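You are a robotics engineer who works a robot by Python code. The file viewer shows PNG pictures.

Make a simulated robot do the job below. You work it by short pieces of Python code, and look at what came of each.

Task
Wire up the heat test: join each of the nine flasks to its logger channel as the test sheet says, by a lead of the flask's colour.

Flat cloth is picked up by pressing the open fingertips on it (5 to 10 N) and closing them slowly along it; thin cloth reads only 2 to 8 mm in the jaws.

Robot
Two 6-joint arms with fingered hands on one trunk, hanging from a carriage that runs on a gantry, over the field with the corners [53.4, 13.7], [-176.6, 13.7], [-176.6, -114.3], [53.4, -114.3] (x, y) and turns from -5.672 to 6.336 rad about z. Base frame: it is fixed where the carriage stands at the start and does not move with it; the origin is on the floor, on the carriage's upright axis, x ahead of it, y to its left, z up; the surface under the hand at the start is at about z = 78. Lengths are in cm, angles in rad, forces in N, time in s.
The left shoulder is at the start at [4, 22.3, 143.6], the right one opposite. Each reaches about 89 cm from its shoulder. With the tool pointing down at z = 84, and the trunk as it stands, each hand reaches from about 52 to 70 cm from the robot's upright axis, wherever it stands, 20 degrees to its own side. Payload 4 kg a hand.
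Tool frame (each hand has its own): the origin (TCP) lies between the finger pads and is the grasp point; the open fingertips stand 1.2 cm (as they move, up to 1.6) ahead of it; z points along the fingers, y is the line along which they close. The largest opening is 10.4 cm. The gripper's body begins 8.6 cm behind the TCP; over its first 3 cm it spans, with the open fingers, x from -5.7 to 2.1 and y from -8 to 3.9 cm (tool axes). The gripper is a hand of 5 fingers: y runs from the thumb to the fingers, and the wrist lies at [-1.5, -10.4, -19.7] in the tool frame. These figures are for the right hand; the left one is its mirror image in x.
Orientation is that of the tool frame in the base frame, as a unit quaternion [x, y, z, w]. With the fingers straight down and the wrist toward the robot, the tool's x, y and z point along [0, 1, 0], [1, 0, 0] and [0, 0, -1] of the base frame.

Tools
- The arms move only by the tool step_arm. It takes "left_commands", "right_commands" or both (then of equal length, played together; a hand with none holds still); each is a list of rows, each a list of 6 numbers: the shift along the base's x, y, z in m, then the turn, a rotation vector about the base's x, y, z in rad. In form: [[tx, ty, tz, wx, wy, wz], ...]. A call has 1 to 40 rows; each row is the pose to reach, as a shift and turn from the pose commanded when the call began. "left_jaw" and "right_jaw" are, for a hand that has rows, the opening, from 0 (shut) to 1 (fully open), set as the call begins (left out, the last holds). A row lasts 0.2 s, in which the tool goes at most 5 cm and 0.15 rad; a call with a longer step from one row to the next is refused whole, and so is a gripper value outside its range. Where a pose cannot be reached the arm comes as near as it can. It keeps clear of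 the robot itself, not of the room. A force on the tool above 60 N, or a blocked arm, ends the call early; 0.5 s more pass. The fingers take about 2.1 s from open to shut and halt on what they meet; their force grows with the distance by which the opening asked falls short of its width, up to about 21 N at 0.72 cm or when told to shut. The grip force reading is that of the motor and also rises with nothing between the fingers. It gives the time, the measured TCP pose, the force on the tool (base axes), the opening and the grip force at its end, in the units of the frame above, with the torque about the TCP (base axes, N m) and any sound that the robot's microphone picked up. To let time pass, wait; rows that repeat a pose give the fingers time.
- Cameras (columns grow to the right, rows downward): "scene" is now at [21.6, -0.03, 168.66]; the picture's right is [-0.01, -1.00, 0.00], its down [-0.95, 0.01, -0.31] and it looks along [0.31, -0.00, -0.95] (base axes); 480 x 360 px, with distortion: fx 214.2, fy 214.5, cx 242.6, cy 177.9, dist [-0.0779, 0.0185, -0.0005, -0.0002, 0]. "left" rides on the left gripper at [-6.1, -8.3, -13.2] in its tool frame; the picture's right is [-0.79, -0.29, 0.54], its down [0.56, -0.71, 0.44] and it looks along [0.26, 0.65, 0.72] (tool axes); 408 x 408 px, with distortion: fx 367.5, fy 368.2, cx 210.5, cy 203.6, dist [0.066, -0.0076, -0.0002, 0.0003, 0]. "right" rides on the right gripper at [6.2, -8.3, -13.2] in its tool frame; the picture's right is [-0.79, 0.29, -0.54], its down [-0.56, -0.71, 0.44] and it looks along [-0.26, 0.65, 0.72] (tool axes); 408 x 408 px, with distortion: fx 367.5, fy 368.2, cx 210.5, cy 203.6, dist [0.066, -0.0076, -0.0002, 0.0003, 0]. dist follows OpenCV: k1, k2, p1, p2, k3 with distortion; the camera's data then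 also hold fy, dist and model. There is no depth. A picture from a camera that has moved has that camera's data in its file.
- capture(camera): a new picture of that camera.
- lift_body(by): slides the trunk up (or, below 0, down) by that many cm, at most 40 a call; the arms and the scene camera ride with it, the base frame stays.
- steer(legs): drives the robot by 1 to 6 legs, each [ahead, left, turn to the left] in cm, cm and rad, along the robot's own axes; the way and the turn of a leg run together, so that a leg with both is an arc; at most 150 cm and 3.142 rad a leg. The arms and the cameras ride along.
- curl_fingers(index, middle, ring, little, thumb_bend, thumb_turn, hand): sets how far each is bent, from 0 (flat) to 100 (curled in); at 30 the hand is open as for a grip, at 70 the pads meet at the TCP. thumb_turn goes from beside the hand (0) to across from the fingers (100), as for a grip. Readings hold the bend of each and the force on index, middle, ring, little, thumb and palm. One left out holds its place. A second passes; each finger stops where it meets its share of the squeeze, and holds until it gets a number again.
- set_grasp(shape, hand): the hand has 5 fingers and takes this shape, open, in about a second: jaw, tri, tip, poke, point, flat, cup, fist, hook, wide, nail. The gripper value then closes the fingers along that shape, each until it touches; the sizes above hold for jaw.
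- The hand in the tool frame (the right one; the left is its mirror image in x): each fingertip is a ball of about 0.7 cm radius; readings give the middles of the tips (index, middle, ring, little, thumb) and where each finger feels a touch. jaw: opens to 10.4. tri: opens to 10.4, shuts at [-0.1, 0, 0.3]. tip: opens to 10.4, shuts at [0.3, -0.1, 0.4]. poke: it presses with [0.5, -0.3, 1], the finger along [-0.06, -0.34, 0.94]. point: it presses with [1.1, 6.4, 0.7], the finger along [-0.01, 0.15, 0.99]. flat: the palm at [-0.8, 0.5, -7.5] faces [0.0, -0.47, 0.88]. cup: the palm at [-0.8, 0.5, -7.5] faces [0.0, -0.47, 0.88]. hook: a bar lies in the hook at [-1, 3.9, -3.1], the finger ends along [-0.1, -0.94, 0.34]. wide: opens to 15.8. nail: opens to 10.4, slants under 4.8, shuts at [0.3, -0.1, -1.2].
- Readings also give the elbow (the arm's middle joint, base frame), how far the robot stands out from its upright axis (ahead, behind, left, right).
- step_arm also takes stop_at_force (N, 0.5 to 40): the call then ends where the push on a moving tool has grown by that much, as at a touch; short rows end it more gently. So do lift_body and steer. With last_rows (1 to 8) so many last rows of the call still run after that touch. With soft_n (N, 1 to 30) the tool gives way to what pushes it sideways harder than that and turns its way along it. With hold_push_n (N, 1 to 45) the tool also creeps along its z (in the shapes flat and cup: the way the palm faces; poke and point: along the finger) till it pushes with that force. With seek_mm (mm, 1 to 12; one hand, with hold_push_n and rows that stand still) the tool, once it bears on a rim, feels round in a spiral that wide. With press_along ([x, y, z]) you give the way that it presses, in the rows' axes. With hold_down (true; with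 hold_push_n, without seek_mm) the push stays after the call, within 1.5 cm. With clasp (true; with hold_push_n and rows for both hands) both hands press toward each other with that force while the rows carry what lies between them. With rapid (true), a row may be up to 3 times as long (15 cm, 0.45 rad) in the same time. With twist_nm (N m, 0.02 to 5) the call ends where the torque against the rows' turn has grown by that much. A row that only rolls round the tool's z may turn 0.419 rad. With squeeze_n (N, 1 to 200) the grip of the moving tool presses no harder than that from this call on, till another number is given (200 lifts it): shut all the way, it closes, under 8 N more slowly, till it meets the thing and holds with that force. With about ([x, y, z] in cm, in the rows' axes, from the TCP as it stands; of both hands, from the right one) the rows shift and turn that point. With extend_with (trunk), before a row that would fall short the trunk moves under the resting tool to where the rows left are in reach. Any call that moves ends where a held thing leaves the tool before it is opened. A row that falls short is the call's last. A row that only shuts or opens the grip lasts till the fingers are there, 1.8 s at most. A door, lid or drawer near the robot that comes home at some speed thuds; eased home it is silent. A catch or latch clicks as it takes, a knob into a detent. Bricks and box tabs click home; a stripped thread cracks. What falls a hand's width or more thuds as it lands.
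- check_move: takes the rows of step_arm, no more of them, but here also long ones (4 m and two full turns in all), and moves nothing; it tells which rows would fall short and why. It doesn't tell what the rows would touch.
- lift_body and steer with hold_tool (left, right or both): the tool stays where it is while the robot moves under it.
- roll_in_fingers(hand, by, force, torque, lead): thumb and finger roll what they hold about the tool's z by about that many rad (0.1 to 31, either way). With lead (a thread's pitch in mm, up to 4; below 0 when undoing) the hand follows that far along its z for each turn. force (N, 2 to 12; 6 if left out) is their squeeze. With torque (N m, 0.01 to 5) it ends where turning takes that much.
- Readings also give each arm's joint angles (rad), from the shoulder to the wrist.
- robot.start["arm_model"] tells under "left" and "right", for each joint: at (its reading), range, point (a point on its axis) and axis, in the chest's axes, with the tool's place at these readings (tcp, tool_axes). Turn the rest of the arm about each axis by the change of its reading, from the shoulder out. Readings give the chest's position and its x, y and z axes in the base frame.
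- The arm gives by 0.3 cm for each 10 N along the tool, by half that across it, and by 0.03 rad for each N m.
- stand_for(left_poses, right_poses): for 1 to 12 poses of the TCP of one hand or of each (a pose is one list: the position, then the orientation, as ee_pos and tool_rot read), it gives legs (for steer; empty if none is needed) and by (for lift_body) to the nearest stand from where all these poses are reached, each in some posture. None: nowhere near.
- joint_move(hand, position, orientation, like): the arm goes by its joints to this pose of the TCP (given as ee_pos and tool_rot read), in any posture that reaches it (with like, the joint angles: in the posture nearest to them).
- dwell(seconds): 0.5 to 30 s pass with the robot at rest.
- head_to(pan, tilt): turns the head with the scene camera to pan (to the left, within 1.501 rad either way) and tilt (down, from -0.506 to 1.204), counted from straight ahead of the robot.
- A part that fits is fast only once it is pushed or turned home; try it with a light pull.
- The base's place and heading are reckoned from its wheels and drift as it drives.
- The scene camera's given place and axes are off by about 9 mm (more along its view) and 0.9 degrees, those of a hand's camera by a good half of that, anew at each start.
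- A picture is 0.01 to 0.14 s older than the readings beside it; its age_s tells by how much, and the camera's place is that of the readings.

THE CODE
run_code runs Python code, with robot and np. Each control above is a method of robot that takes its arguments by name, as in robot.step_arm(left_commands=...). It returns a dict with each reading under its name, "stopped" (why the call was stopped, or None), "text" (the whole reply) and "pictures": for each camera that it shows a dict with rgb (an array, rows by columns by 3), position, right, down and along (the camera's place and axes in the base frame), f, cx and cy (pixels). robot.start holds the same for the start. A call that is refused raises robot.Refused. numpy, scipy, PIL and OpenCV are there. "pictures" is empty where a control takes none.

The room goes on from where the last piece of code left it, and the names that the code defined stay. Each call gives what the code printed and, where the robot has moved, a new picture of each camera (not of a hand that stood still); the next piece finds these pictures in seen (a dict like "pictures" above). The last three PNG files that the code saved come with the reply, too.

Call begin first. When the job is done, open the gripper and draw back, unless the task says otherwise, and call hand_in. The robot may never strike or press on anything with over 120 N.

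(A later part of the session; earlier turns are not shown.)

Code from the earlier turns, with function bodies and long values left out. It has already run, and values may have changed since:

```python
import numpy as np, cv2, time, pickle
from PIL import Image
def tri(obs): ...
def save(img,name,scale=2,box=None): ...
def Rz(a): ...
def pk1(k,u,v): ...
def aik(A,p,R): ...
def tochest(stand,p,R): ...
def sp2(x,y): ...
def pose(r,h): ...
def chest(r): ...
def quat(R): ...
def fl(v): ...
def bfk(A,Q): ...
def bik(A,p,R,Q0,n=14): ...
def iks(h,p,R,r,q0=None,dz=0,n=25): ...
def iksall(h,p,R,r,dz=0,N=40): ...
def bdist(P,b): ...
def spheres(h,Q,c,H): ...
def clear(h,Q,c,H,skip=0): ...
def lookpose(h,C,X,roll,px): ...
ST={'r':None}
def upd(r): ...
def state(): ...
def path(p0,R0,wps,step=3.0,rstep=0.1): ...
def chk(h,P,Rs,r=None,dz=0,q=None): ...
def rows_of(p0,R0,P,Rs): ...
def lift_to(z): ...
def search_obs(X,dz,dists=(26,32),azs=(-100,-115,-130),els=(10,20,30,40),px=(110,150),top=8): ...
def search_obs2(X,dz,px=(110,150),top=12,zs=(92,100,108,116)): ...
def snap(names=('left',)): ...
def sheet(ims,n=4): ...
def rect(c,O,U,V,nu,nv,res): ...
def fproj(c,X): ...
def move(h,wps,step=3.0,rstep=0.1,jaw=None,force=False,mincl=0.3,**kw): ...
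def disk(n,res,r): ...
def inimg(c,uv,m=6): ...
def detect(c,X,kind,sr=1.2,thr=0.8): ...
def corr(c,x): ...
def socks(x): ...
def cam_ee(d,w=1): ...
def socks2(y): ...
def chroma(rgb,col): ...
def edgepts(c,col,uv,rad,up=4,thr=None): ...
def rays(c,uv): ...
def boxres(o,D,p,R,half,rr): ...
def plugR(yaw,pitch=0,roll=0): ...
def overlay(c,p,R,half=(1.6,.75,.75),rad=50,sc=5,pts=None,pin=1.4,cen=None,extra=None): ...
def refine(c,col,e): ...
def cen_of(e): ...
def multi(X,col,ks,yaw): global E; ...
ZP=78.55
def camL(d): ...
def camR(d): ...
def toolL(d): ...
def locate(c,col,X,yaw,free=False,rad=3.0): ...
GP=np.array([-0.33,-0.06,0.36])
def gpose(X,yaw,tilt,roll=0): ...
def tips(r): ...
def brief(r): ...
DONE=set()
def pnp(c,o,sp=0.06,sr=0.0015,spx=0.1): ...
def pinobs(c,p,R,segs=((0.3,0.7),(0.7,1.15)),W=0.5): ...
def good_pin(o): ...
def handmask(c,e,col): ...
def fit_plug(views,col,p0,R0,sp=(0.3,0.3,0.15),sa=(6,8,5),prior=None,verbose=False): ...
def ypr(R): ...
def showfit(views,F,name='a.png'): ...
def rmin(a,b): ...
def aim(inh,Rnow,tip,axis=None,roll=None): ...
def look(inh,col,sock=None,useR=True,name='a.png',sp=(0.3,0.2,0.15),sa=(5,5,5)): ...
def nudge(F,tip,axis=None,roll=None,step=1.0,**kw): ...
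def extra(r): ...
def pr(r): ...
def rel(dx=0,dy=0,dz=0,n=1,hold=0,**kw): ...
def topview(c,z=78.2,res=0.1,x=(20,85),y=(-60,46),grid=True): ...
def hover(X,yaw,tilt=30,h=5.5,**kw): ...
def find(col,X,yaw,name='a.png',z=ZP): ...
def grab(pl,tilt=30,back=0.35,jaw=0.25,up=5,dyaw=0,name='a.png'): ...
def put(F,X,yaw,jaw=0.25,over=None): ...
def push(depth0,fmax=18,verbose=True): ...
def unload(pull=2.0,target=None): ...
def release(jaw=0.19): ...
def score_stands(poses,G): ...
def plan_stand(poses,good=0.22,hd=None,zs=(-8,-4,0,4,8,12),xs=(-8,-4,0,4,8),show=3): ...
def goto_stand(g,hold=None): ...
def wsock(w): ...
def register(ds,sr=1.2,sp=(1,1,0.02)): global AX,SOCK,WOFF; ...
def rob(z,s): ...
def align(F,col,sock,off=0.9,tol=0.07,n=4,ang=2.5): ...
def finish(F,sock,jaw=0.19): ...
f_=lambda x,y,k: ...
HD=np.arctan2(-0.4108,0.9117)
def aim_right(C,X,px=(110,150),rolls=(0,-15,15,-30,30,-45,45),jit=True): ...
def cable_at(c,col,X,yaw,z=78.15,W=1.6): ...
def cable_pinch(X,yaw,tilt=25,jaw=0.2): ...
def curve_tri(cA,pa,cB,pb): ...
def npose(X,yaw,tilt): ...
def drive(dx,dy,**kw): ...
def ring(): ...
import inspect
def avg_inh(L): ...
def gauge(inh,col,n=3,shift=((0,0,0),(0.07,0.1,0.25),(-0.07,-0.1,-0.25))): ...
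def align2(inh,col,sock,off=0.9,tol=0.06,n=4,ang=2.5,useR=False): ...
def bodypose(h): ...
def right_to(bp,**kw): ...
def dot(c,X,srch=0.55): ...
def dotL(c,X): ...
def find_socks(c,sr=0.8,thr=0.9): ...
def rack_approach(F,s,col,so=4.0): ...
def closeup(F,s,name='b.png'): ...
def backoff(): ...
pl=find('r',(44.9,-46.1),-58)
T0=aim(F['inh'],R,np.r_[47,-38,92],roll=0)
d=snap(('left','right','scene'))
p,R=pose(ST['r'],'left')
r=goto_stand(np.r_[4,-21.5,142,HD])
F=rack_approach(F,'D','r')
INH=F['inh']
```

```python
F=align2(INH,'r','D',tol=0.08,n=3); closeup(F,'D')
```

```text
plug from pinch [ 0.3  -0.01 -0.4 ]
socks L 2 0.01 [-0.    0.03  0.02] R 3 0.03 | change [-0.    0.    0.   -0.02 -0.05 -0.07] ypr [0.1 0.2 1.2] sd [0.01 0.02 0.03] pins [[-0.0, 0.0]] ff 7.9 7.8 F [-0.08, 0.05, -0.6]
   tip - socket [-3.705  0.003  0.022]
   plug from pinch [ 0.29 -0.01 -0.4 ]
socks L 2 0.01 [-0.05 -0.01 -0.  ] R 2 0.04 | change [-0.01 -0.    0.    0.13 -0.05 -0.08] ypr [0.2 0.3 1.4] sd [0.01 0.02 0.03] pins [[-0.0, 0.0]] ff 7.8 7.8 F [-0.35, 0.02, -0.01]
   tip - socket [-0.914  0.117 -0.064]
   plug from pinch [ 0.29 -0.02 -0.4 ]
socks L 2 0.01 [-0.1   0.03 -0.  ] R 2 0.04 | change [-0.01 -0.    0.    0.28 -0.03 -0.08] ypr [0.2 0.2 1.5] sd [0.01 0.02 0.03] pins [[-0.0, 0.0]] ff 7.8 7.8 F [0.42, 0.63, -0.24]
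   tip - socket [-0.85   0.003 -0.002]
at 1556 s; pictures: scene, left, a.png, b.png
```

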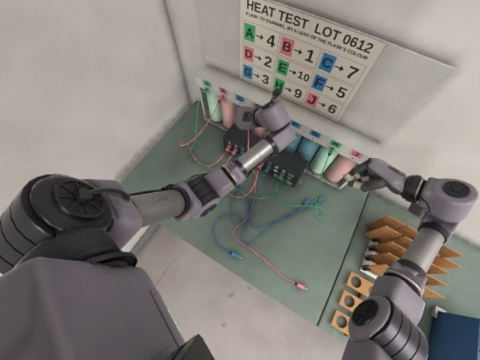

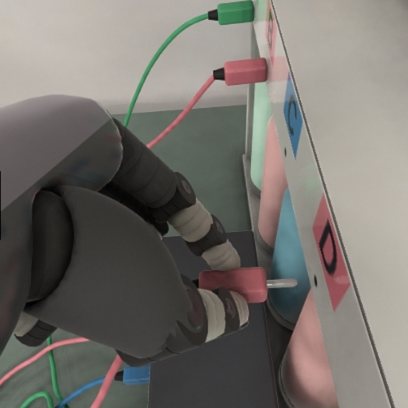

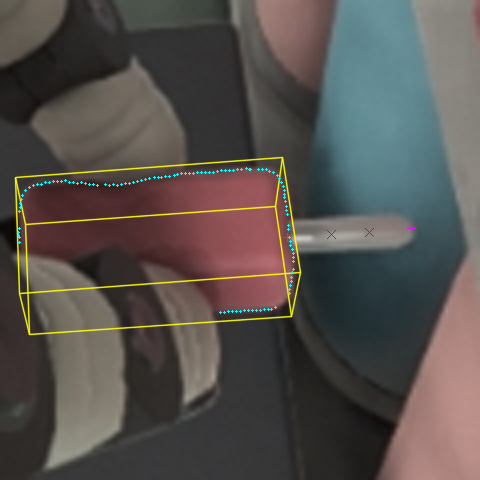

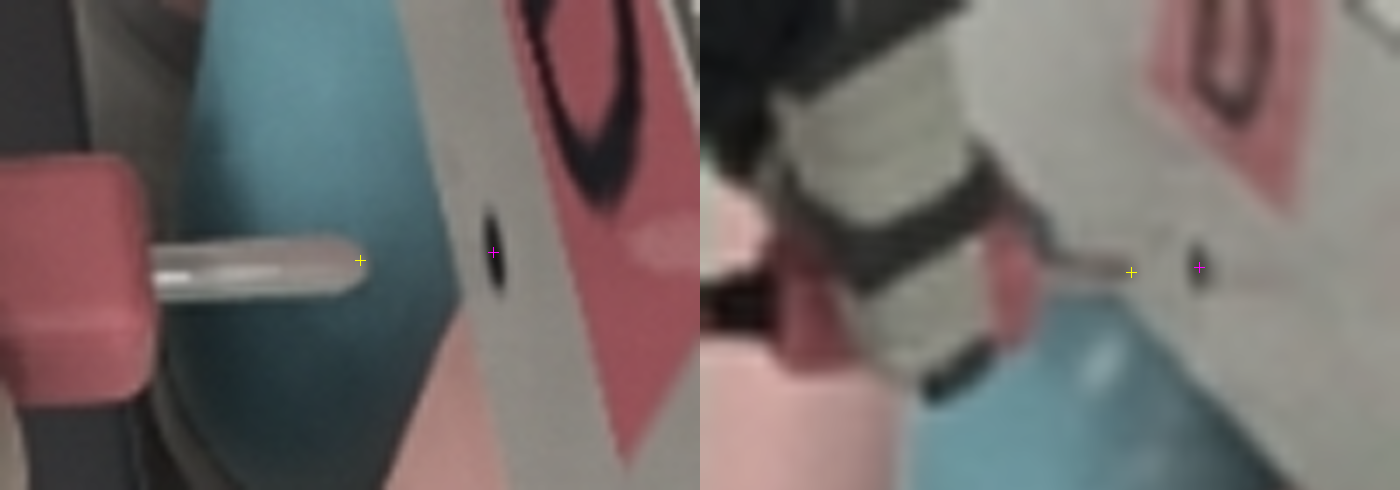

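```python
ok=finish(F,'D',jaw=0.22); print(ok,DONE)
if ok:
    backoff()
    r=goto_stand(np.r_[-16,-28,142,HD])
    move('left',gpose((42,-3,103),-15,30),step=2)
    r=goto_stand(np.r_[-14,-66,142,HD])
    move('left',gpose((46,-42,99),-15,30),step=2)
    d=snap(('left','right','scene')); save(d['right']['rgb'],'b.png',2); save(d['left']['rgb'],'a.png',2); save(d['scene']['rgb'],'c.png',5,(100,30,300,200))
```

```text
-0.07:-0.3,-0.2,-0.2 | 0.19:-0.1,0.4,-0.2 | 0.29:-2.1,0.8,-0.1 | 0.43:-4.9,1.8,0.2 | 0.91:-5.8,1.1,-0.1 | 0.90:-10.2,-0.8,0.9 | 1.09:-13.7,-0.4,1.8 | 1.50:-11.0,-0.2,0.4 snap | 1.53:-15.3,-0.6,2.2
75.25:-8.8,0.9,-0.9 | 75.11:-3.1,0.5,-0.8 | 75.05:2.0,-0.3,-0.6
True {'6', '3', '7', '4', '9', 'E', 'D', 'A', '1', 'B', '2', 'H', '5', '10'}
stand [-15.99, -27.6, 142.17] -0.409 hand [49.24, -5.47, 107.29]
stand [-13.9, -65.45, 142.13] -0.407 hand [43.84, -40.87, 103.07]
at 1583 s; pictures: scene, right, left, b.png, a.png, c.png
```

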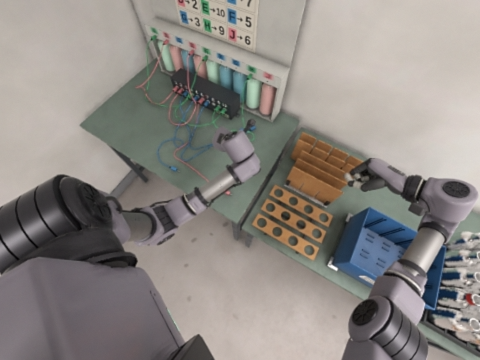

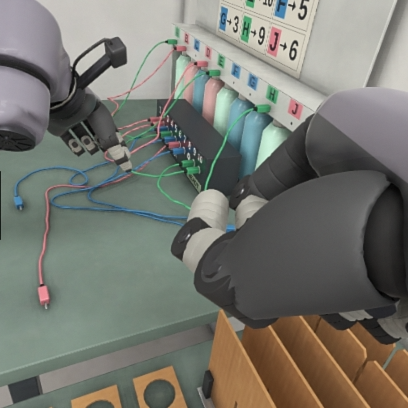

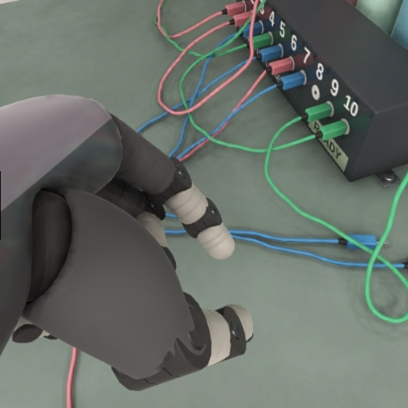

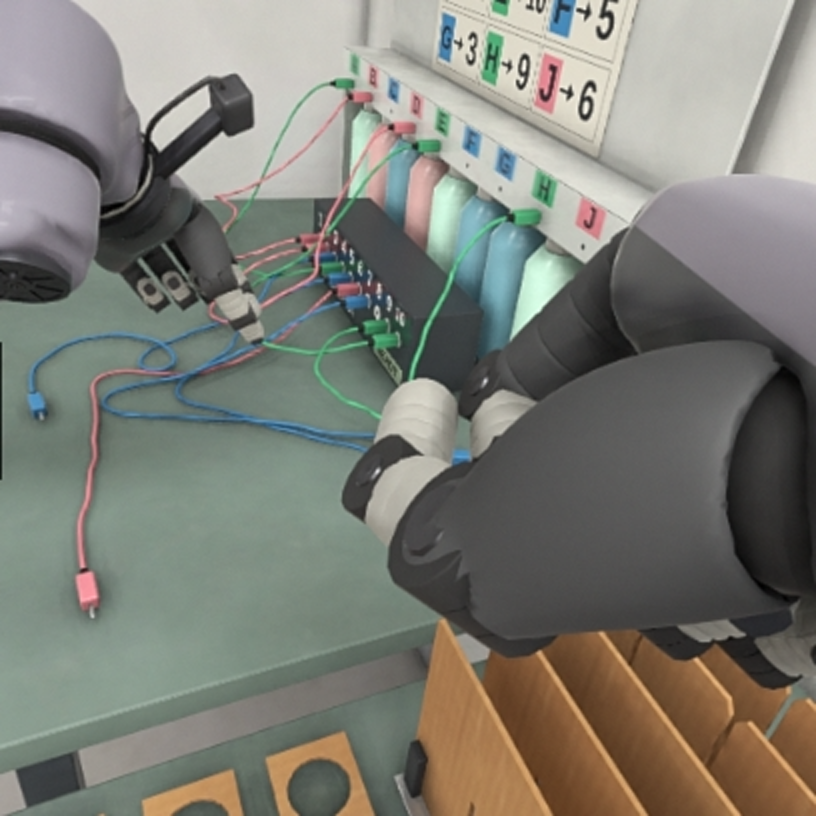

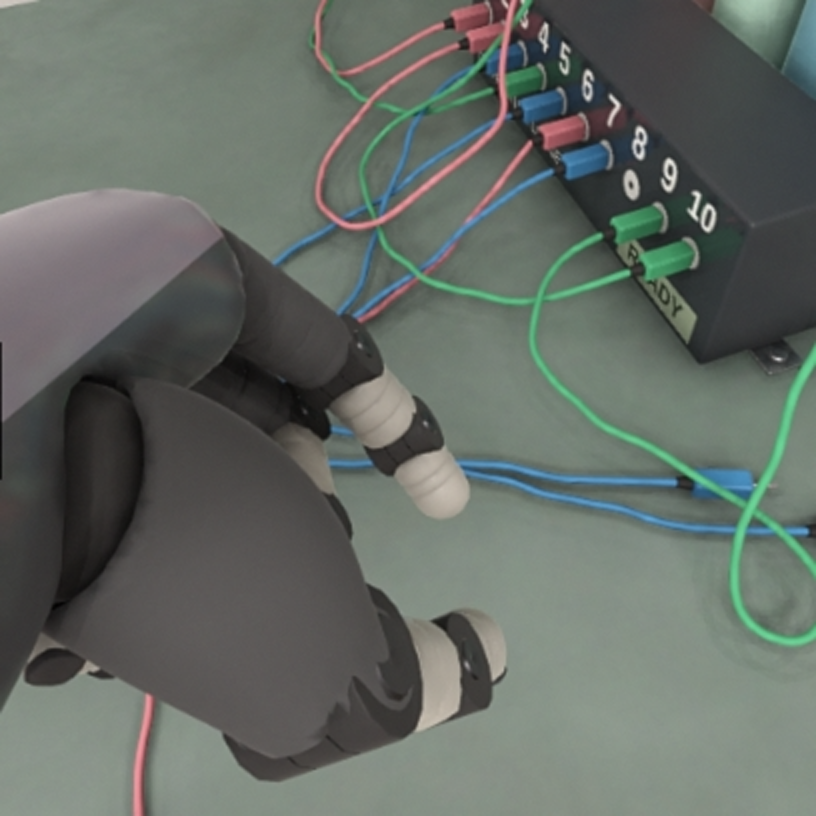

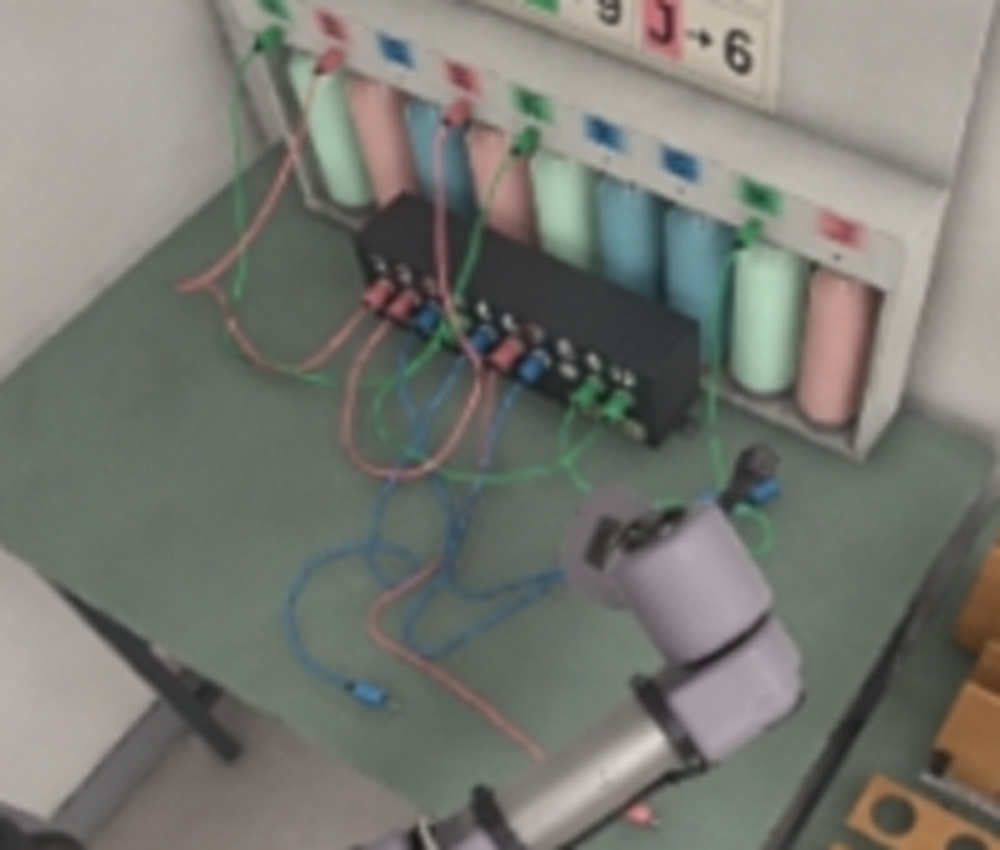

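```python
d0=d
r=goto_stand(np.r_[-8,-62,131,HD])
move('left',gpose((51,-34,85),-15,30),step=2)
d=snap(('left','right','scene')); save(d['left']['rgb'],'a.png',2); save(d['right']['rgb'],'b.png',4,(60,100,260,280))
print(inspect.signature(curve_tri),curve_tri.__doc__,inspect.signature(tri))
```

```text
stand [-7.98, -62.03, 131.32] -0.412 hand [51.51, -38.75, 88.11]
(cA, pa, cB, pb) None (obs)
at 1588 s; pictures: scene, right, left, a.png, b.png
```

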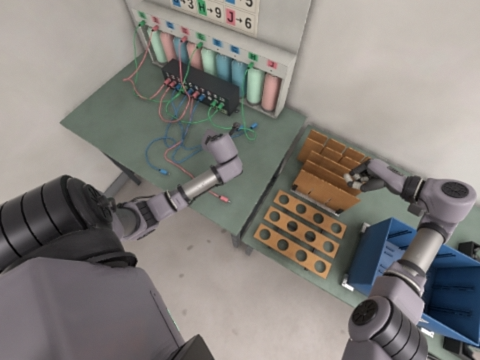

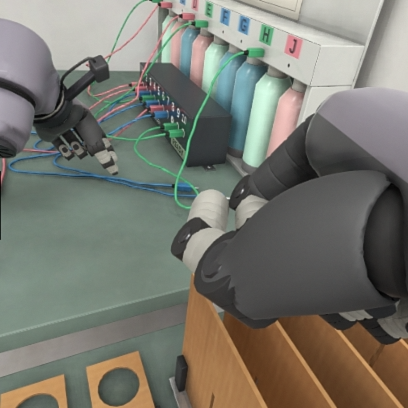

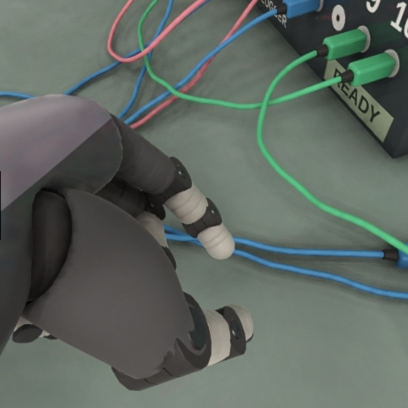

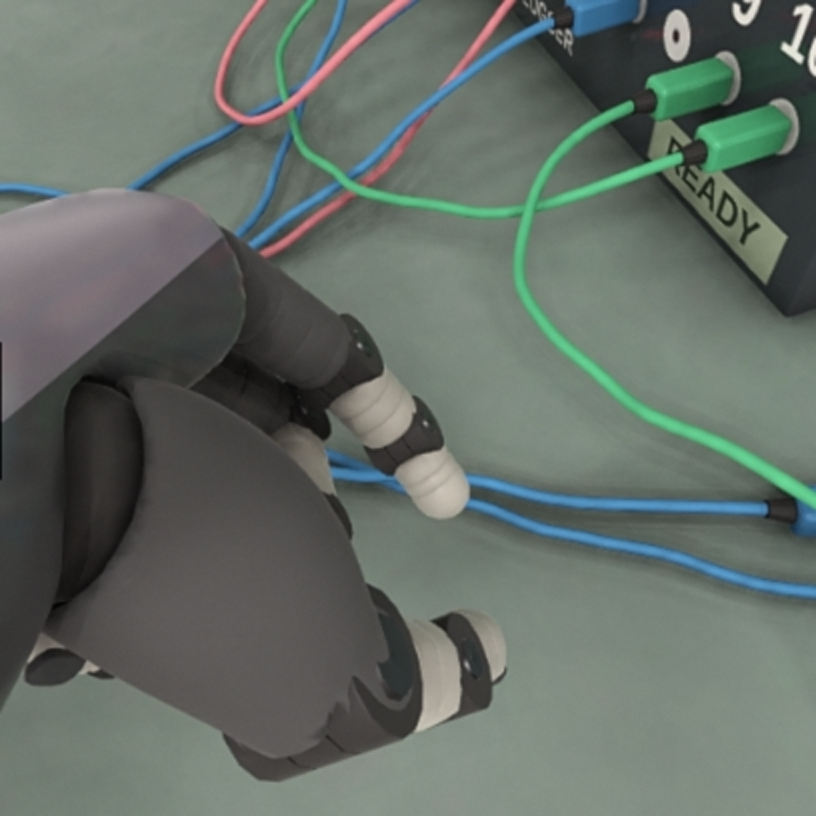

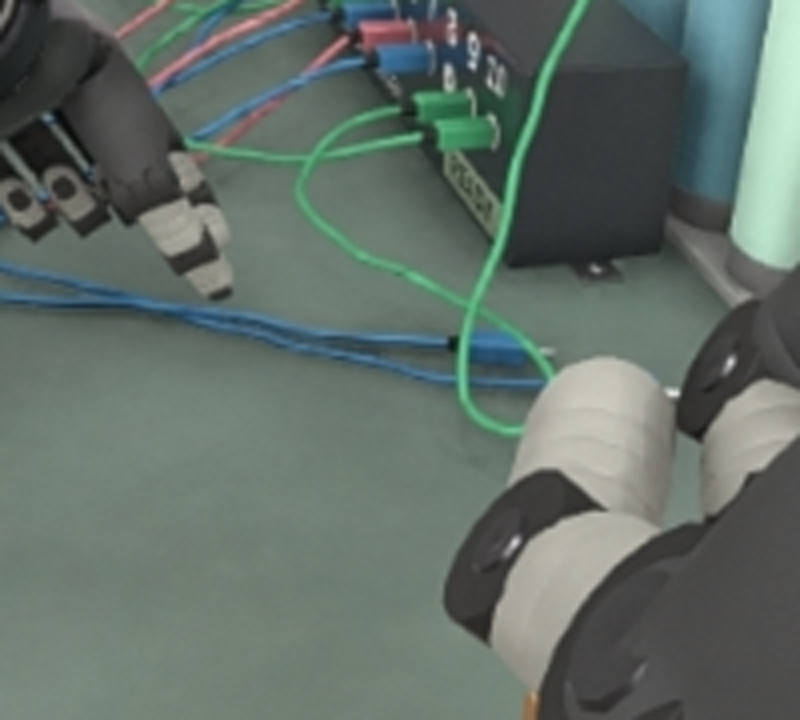

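```python
pa=np.array([(520,270),(545,325),(600,375),(640,410),(720,445),(810,497)])/2-0.25
pb=np.array([(330,135),(302,190),(320,225),(360,258),(410,275),(470,305),(530,345),(550,375)])/4+[60,100]-0.375
print(np.round(np.array(curve_tri(camL(d),pa,camR(d),pb),dtype=object).tolist(),1) if False else curve_tri(camL(d),pa,camR(d),pb))
pa=np.array([(720,485),(755,515),(800,552),(800,380),(775,460),(745,520),(735,580),(750,622),(790,641)])/2-0.25
print(curve_tri(camL(d0),pa[:3],camR(d),pb))
pb2=np.array([(585,0),(545,75),(515,170),(500,245),(470,320),(462,390),(480,422),(520,432)])/4+[60,100]-0.375
print(curve_tri(camL(d0),pa[3:],camR(d),pb2))
```

```text
[(array([ 59.75 , -18.955,  77.22 ]), [0.02, 0.02]), (array([ 56.828, -26.897,  82.879]), [0.0, 0.0]), (array([ 58.37 , -28.086,  81.028]), [0.0, 0.0]), (array([ 55.155, -33.929,  88.199]), [0.0, 0.0]), (array([ 59.966, -32.114,  81.675]), [0.0, 0.0]), (array([ 61.155, -34.443,  81.767]), [0.01, 0.01])]
[(array([ 62.149, -35.502,  81.467]), [0.0, 0.0]), (array([ 62.516, -37.615,  81.818]), [0.02, 0.02]), (array([ 63.98 , -39.549,  80.559]), [0.02, 0.02])]
[(array([ 63.597, -35.503,  89.147]), [0.04, 0.04]), (array([ 62.331, -37.192,  86.204]), [0.02, 0.02]), (array([ 60.988, -38.29 ,  83.588]), [0.0, 0.0]), (array([ 59.938, -40.029,  81.678]), [0.02, 0.02]), (array([ 59.139, -42.005,  82.256]), [0.0, 0.0]), (array([ 58.496, -43.817,  85.579]), [0.0, 0.0])]
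at 1588 s; pictures: none, as the robot has not moved
```

```python
c=camL(d)
for x in (55,56,57,58):
    X1,w1=cable_at(c,'b',(x,-31.3+(57-x)*0.3),-18,W=0.9); X2,w2=cable_at(c,'b',(x,-33.8+(57-x)*0.5),-25,W=0.9); print(x,np.round(X1,2),round(w1),np.round(X2,2),round(w2))
Image.fromarray(topview(c,res=0.03,x=(44,66),y=(-42,-20))).save('a.png')
```

```text
55 [ 54.9  -31.01  78.15] 0 [ 55.   -32.8   78.15] 0
56 [ 56.17 -30.48  78.15] 0 [ 56.   -33.3   78.15] 0
57 [ 57.11 -30.95  78.15] 0 [ 57.   -33.8   78.15] 0
58 [ 58.07 -31.38  78.15] 0 [ 58.35 -33.54  78.15] 0
at 1588 s; pictures: a.png
```

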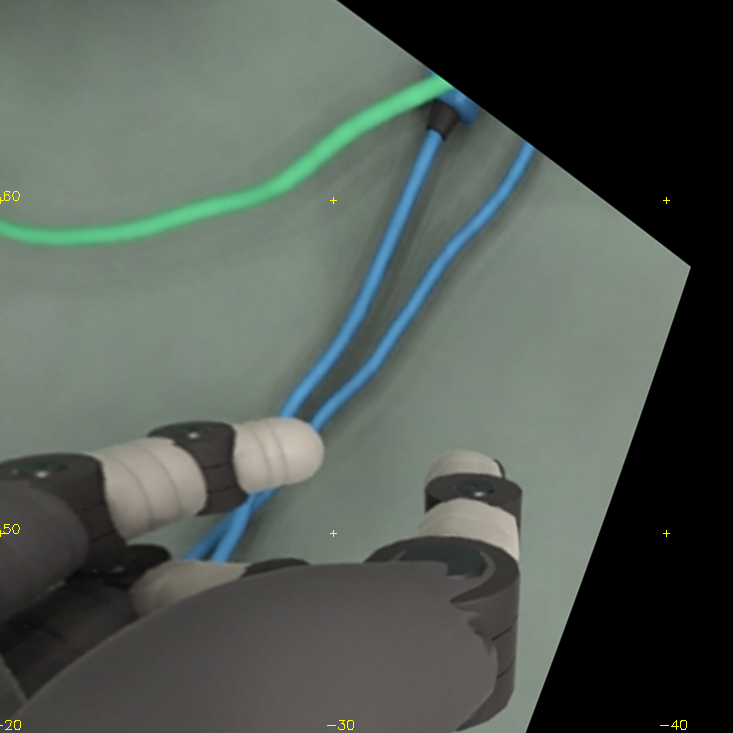

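```python
rel(hold=4,left_jaw=0.09)
yw=-22; n_=Rz(yw)@[0,1,0]; a_=Rz(yw)@[1,0,0]
Xc=np.array([57.6,-31.25,0])+0.3*n_
move('left',[gpose(Xc-4*a_+[0,0,82],yw,28),gpose(Xc-3.5*a_+[0,0,80.1],yw,28)],step=1.5)
r=move('left',gpose(Xc+[0,0,80.0],yw,28),step=0.7,stop_at_force=3,mincl=-1.5); brief(r); print(tips(r))
d=snap(('left','right')); save(d['left']['rgb'],'a.png',2); save(d['right']['rgb'],'b.png',4,(60,100,260,280))
```

```text
t 1593.4 stop None ee [57.22, -30.69, 80.27] F [0.5, -0.6, -0.1] w 0.93 ff [0.1, 0.1, 0.0, 0.0, 0.1, 0.0] tips [-0.69, 1.13, 0.46] [0.01, -1.33, 0.22] {}
[[ 58.208 -29.711  80.097]
 [ 57.105 -32.03   80.174]]
at 1594 s; pictures: scene, left, a.png, b.png
```

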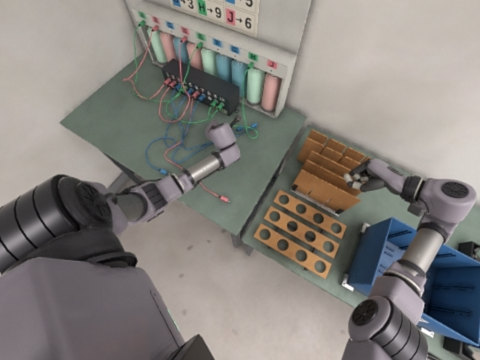

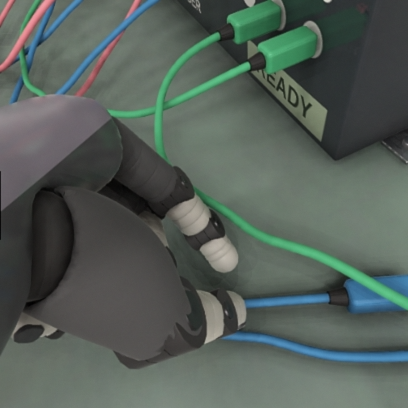

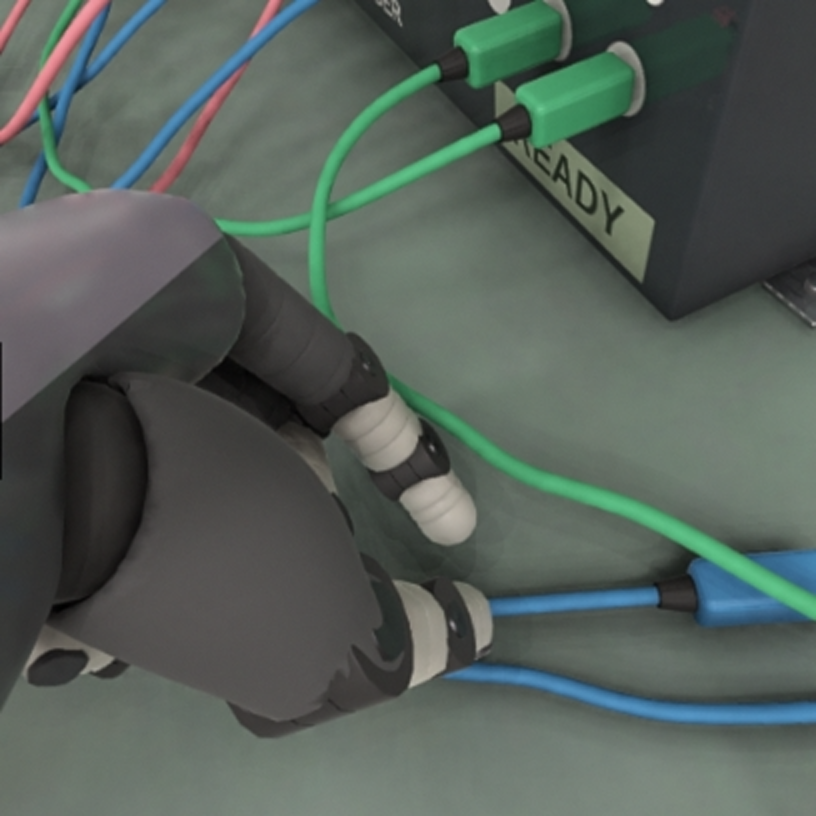

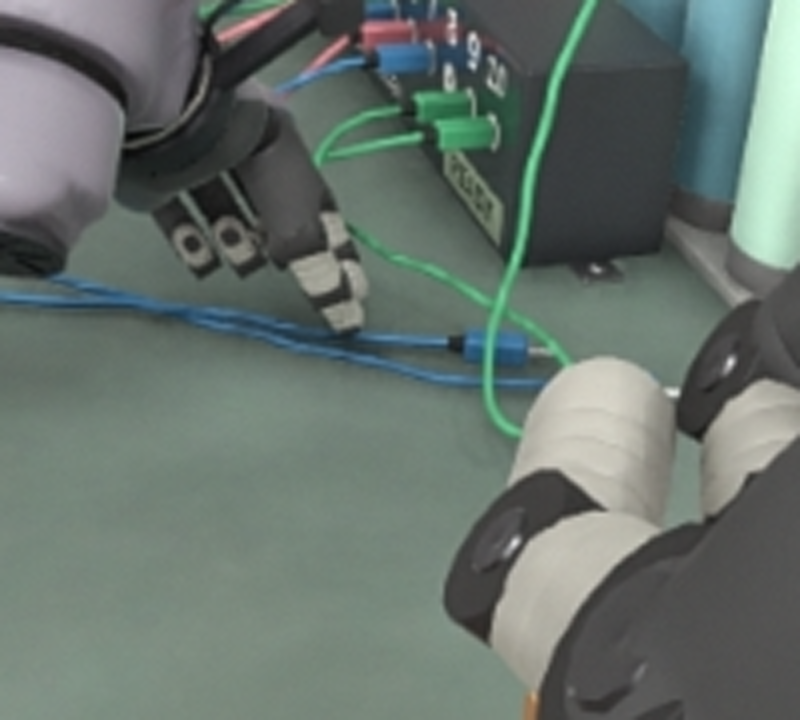

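```python
p,R=pose(ST['r'],'left')
r=move('left',(p+[0,0,-1.5],R),step=0.2,stop_at_force=2.5,mincl=-1.5); print(tips(r))
r=rel(0,0,-0.1,hold=1); r=rel(hold=6,left_jaw=0,squeeze_n=4); brief(r)
r=rel(*(-5*a_+[0,0,0.25]),n=8,hold=1); brief(r)
d=snap(('left','right')); save(d['left']['rgb'],'a.png',2); save(d['right']['rgb'],'b.png',4,(60,100,260,280))
```

```text
STOPPED stopped in row 7 (left hand): the force on the tool changed by as much as was asked; the commanded pose now lies on the row's line, as far along as the tool got
[[ 58.007 -29.63   79.076]
 [ 56.913 -31.94   79.17 ]]
t 1598.4 stop None ee [57.09, -30.76, 79.3] F [0.04, -0.86, 2.05] w 0.0 ff [0.1, 0.1, 0.0, 0.0, 0.1, 0.0] tips [-0.64, 0.41, 0.53] [0.07, -0.39, 0.39] {}
t 1600.5 stop None ee [52.35, -28.85, 79.46] F [-0.4, 0.6, 0.0] w 0.0 ff [0.0, 0.1, 0.0, 0.1, 0.0, 0.0] tips [-0.54, 0.29, 0.4] [0.23, -0.43, 0.4] {}
at 1602 s; pictures: scene, left, a.png, b.png
```

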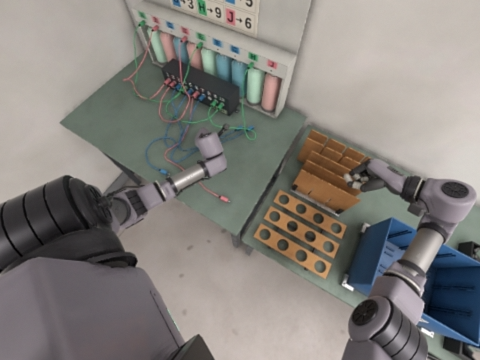

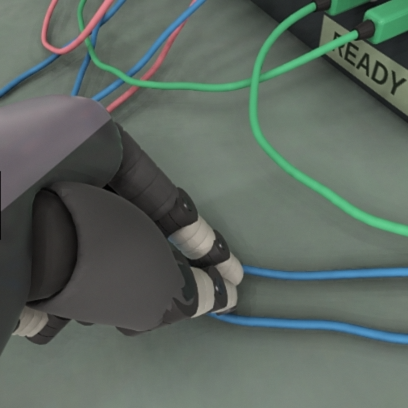

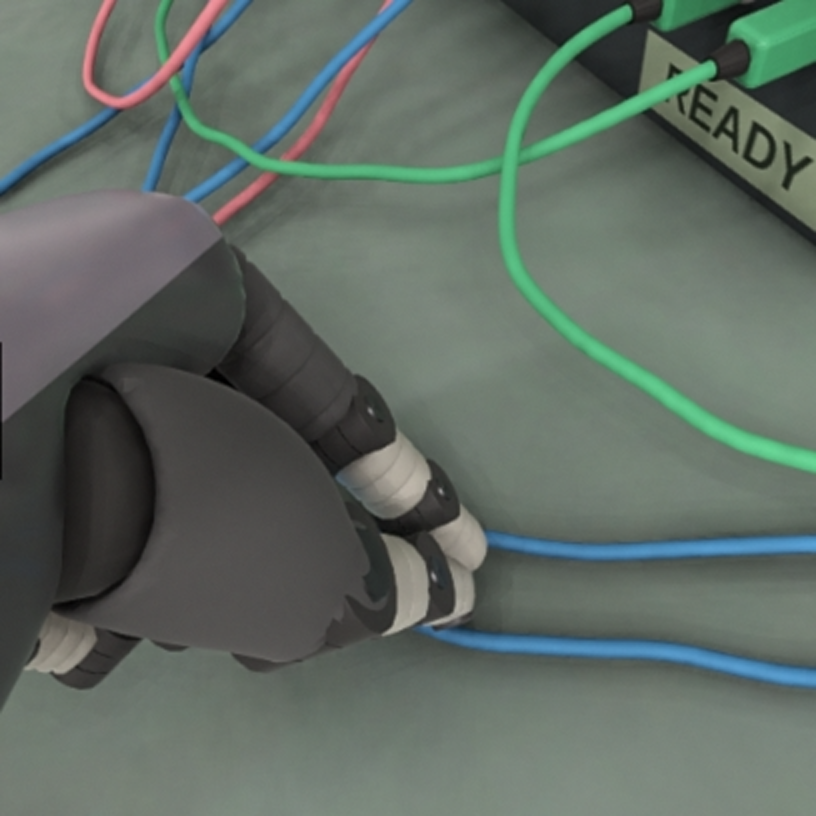

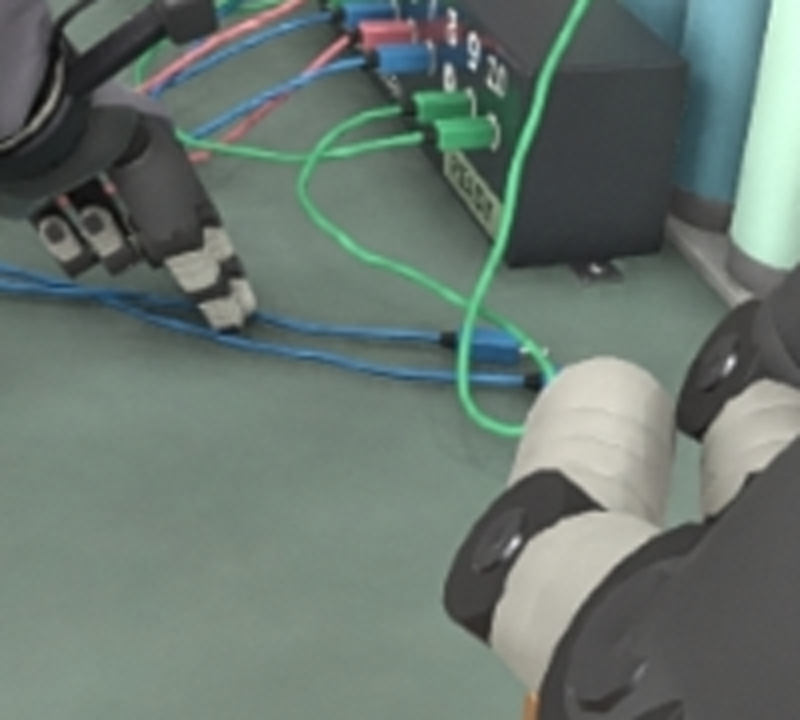

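```python
rel(0,0,2.0,n=3); rel(hold=4,left_jaw=0.27,squeeze_n=15)
move('left',gpose((55.5,-35,84),-18,30),step=1.5)
pl=find('b',(62.9,-33.3),-18)
d=snap(('left','right')); Image.fromarray(topview(camL(d),res=0.03,x=(50,72),y=(-46,-24))).save('b.png')
```

```text
plug [ 63.56 -33.87  78.55] -27.8 inliers 0.62
at 1609 s; pictures: scene, left, a.png, b.png
```

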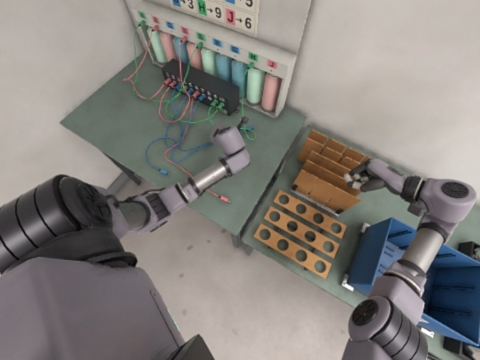

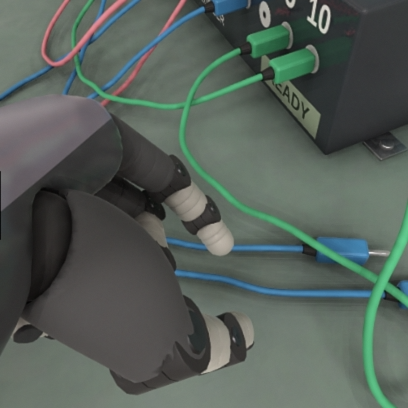

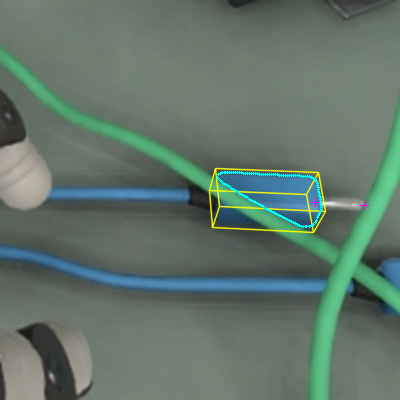

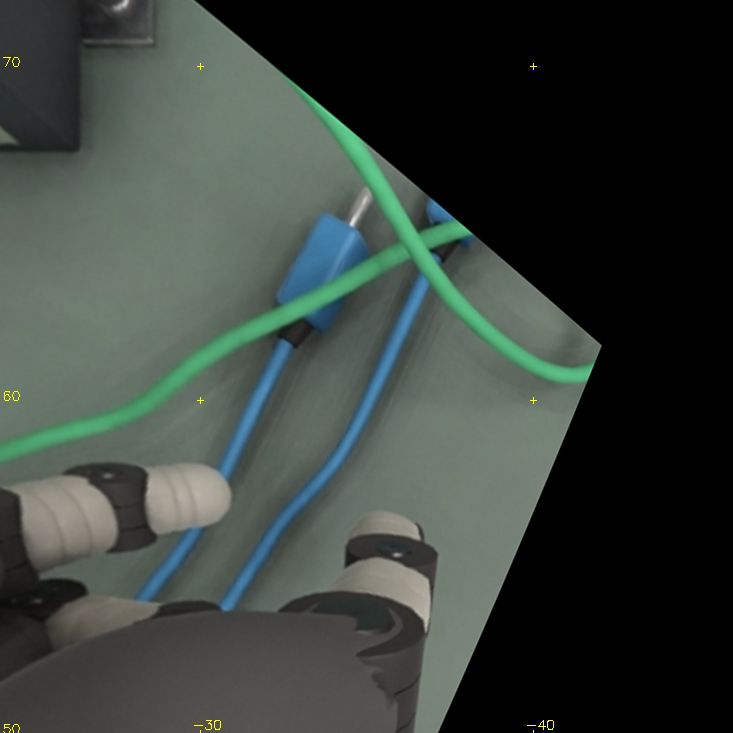

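```python
rel(hold=4,left_jaw=0.21)
yw=-25; a_=Rz(-28)@[1,0,0]; Xg=pl['p']-0.45*a_; Xg[2]=0
move('left',[gpose(Xg-7*a_+[0,0,82],yw,30),gpose(Xg-6.5*a_+[0,0,80.2],yw,30)],step=1.5)
r=move('left',gpose(Xg+[0,0,80.2],yw,30),step=0.6,stop_at_force=4,mincl=-1.5); brief(r); print(tips(r),Xg)
d=snap(('left','right')); save(d['left']['rgb'],'a.png',2); save(d['right']['rgb'],'b.png',4,(80,80,280,260))
```

```text
t 1615.6 stop None ee [62.78, -33.55, 80.34] F [-0.4, -0.7, 0.0] w 1.98 ff [0.0, 0.0, 0.1, 0.0, 0.1, 0.1] tips [-0.71, 1.73, 0.35] [-0.01, -1.9, 0.32] {}
[[ 63.93  -32.038  80.225]
 [ 62.522 -35.457  80.241]] [ 63.161 -33.66    0.   ]
at 1616 s; pictures: scene, left, a.png, b.png
```

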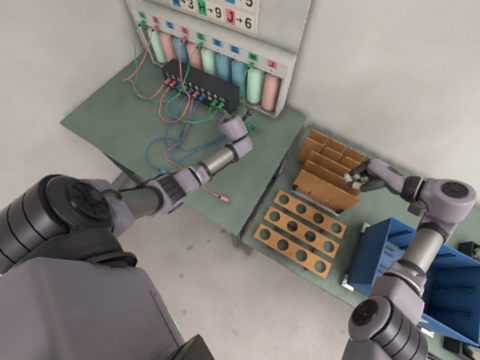

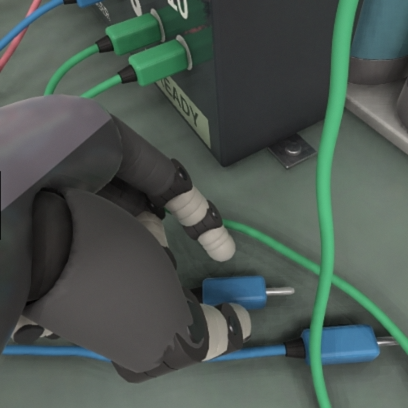

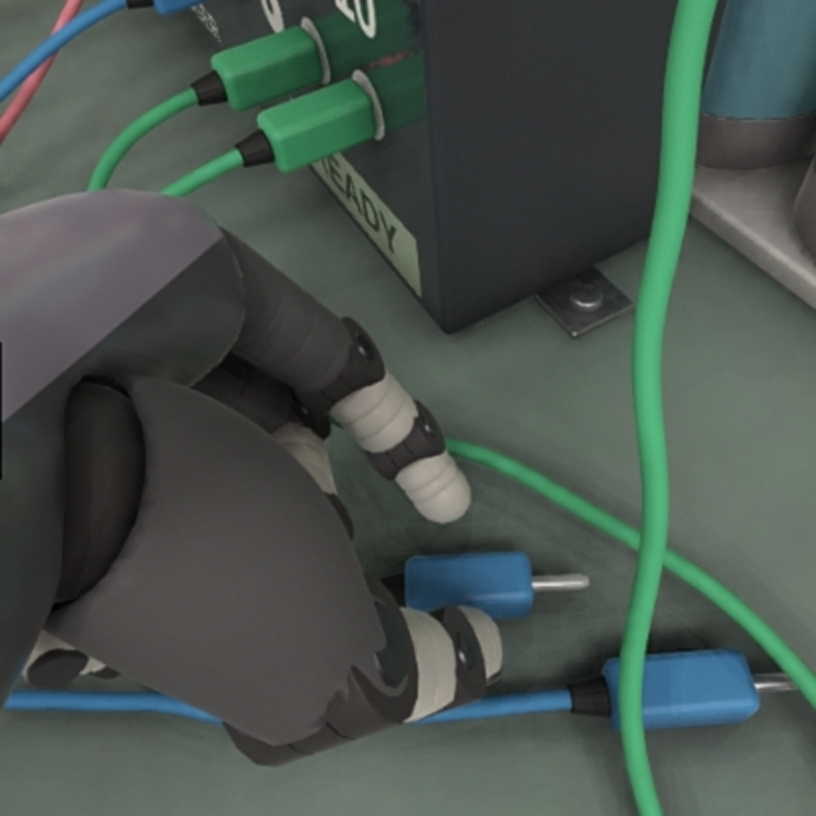

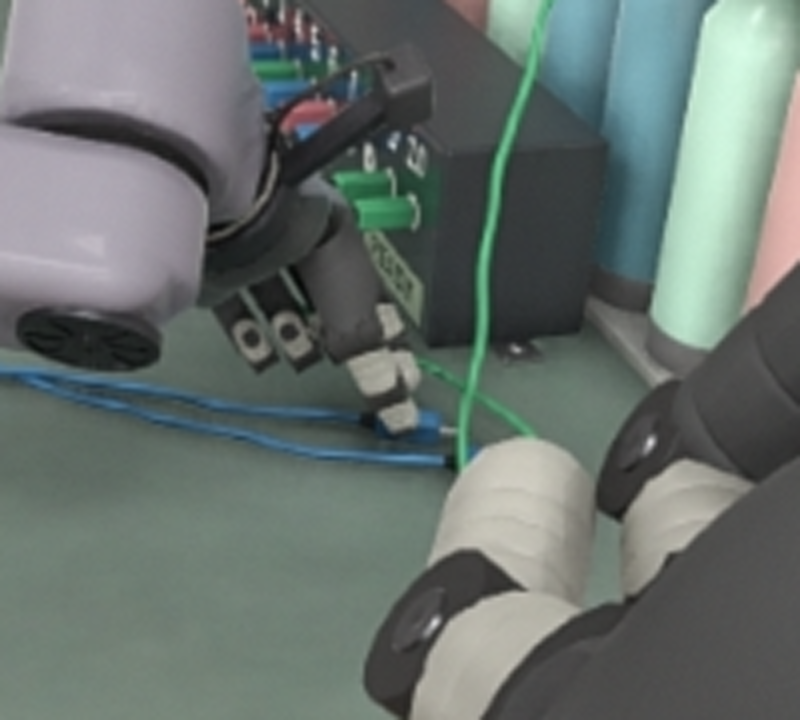

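```python
def lowgrab(col,X,yaw,back=0.45,out=10):
    d=snap(('left',)); c=camL(d); pl=locate(c,col,(X[0],X[1],ZP),yaw); print(np.round(pl['p'],2),round(pl['yaw'],1),round(pl['inl'],2))
    a=pl['R'][:,0]; pT,RT=toolL(d); mid=pT+RT@GP; dv=pl['p']-back*a-mid; print('shift',np.round(dv,2))
    assert np.hypot(*dv[:2])<1.0
    rel(dv[0],dv[1],0,n=2,hold=1); p,R=pose(ST['r'],'left')
    r=move('left',(p+[0,0,dv[2]+0.05],R),step=0.25,stop_at_force=3,mincl=-1.5); z=tips(r)[:,2]; print('tips z',np.round(z,2))
    if z.mean()>79.2: raise RuntimeError('stopped high')
    r=rel(0,0,-0.12 if r['stopped'] else 0,hold=2)
    r=rel(hold=6,left_jaw=0,squeeze_n=15); brief(r)
    d=snap(('left',)); cT=camL(d); pT,RT=toolL(d)
    F0=fit_plug([(cT,1,1)],col,pl['p'],pl['R'],sp=(0.4,0.4,0.03),sa=(2,1,8))
    inh=(RT.T@(F0['p']-pT),RT.T@F0['R']); print('on table',np.round(F0['p'],2),np.round(ypr(F0['R']),1),'in hand',inh[0],inh[1][:,0])
    rel(0,0,1.2,n=3); r=rel(*(-out*a+[0,0,0.5]),n=int(out/0.8),hold=1); brief(r)
    if r['left_fingertips'][0][1]-r['left_fingertips'][4][1]<1.8: raise RuntimeError('lost')
    return look(inh,col,useR=False,name='a.png',sp=(0.2,0.1,0.06),sa=(3,3,4))
F=lowgrab('b',(63.56,-33.87),-27,out=9)
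d=snap(('left','right')); save(d['right']['rgb'],'b.png',4,(20,80,240,260))
```

```text
[ 63.57 -33.87  78.55] -27.5 0.75
shift [-0.06  0.01 -1.63]
STOPPED stopped in row 7 (left hand): the force on the tool changed by as much as was asked; the commanded pose now lies on the row's line, as far along as the tool got
tips z [79.06 79.08]
t 1622.2 stop None ee [62.72, -33.62, 79.42] F [0.19, -0.81, 3.44] w 0.43 ff [14.6, 0.0, 0.0, 0.0, 18.3, 0.0] tips [-0.58, 0.8, 0.37] [0.19, -1.41, 0.32] {}
on table [ 63.43 -34.09  78.55] [-34.6  -0.3   2.4] in hand [-0.26  -0.274  1.104] [-0.785 -0.371  0.496]
t 1626.5 stop None ee [54.64, -29.52, 80.65] F [1.2, -0.1, -0.2] w 0.43 ff [8.0, 0.0, 0.0, 0.0, 8.0, 0.1] tips [-0.57, 0.89, 0.5] [0.33, -1.21, 0.22] {}
   plug from pinch [ 0.48 -0.01 -0.54]
socks L 0 0 [0. 0. 0.] R 5 0.09 | change [-0.06 -0.02  0.01  3.76  0.98 -5.31] ypr [-39.9  -1.8   6. ] sd [0.01 0.04 0.11] pins [[0.01, 0.01]] ff 8.1 7.9 F [0.06, 0.14, -0.37]
at 1628 s; pictures: scene, left, a.png, b.png
```

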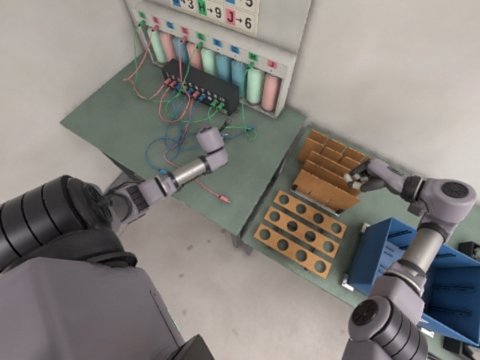

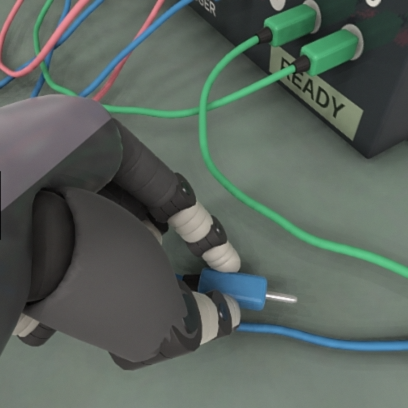

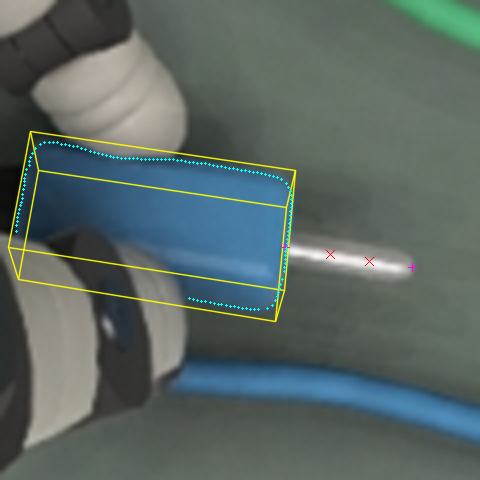

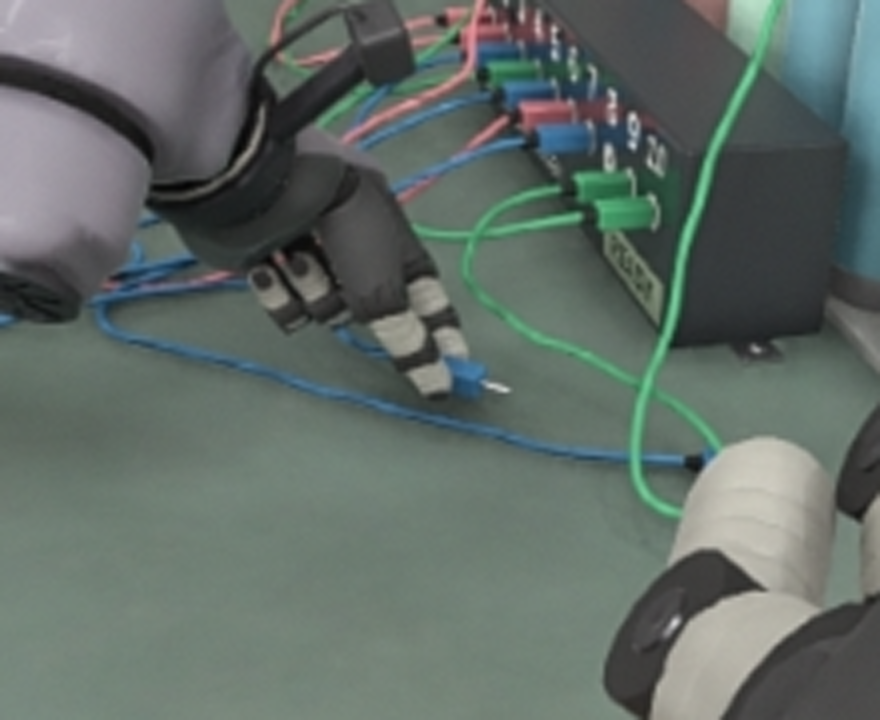

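```python
p,R=pose(ST['r'],'left')
r=move('left',[(p+[-4,-2,4],R),(p+[-7,-6,11],R)],step=1.5); brief(r)
r=goto_stand(np.r_[-20,-62,140,HD]); brief(r)
d=snap(('left','right','scene')); save(d['right']['rgb'],'a.png',4,(0,60,260,300)); save(d['left']['rgb'],'b.png',2); save(d['scene']['rgb'],'c.png',6,(130,50,290,200))
```

```text
t 1630.2 stop None ee [47.58, -35.24, 91.47] F [0.2, -0.5, -1.2] w 0.43 ff [8.0, 0.0, 0.1, 0.0, 7.8, 0.0] tips [-0.57, 0.89, 0.5] [0.33, -1.21, 0.22] {}
stand [-19.99, -62.0, 139.72] -0.415 hand [35.72, -35.45, 100.24]
t 1633.3 stop None ee [35.72, -35.45, 100.24] F [-1.4, 0.4, -0.7] w 0.43 ff [7.9, 0.0, 0.0, 0.0, 7.9, 0.0] tips [-0.57, 0.89, 0.5] [0.33, -1.21, 0.22] {}
at 1634 s; pictures: scene, right, left, a.png, b.png, c.png
```

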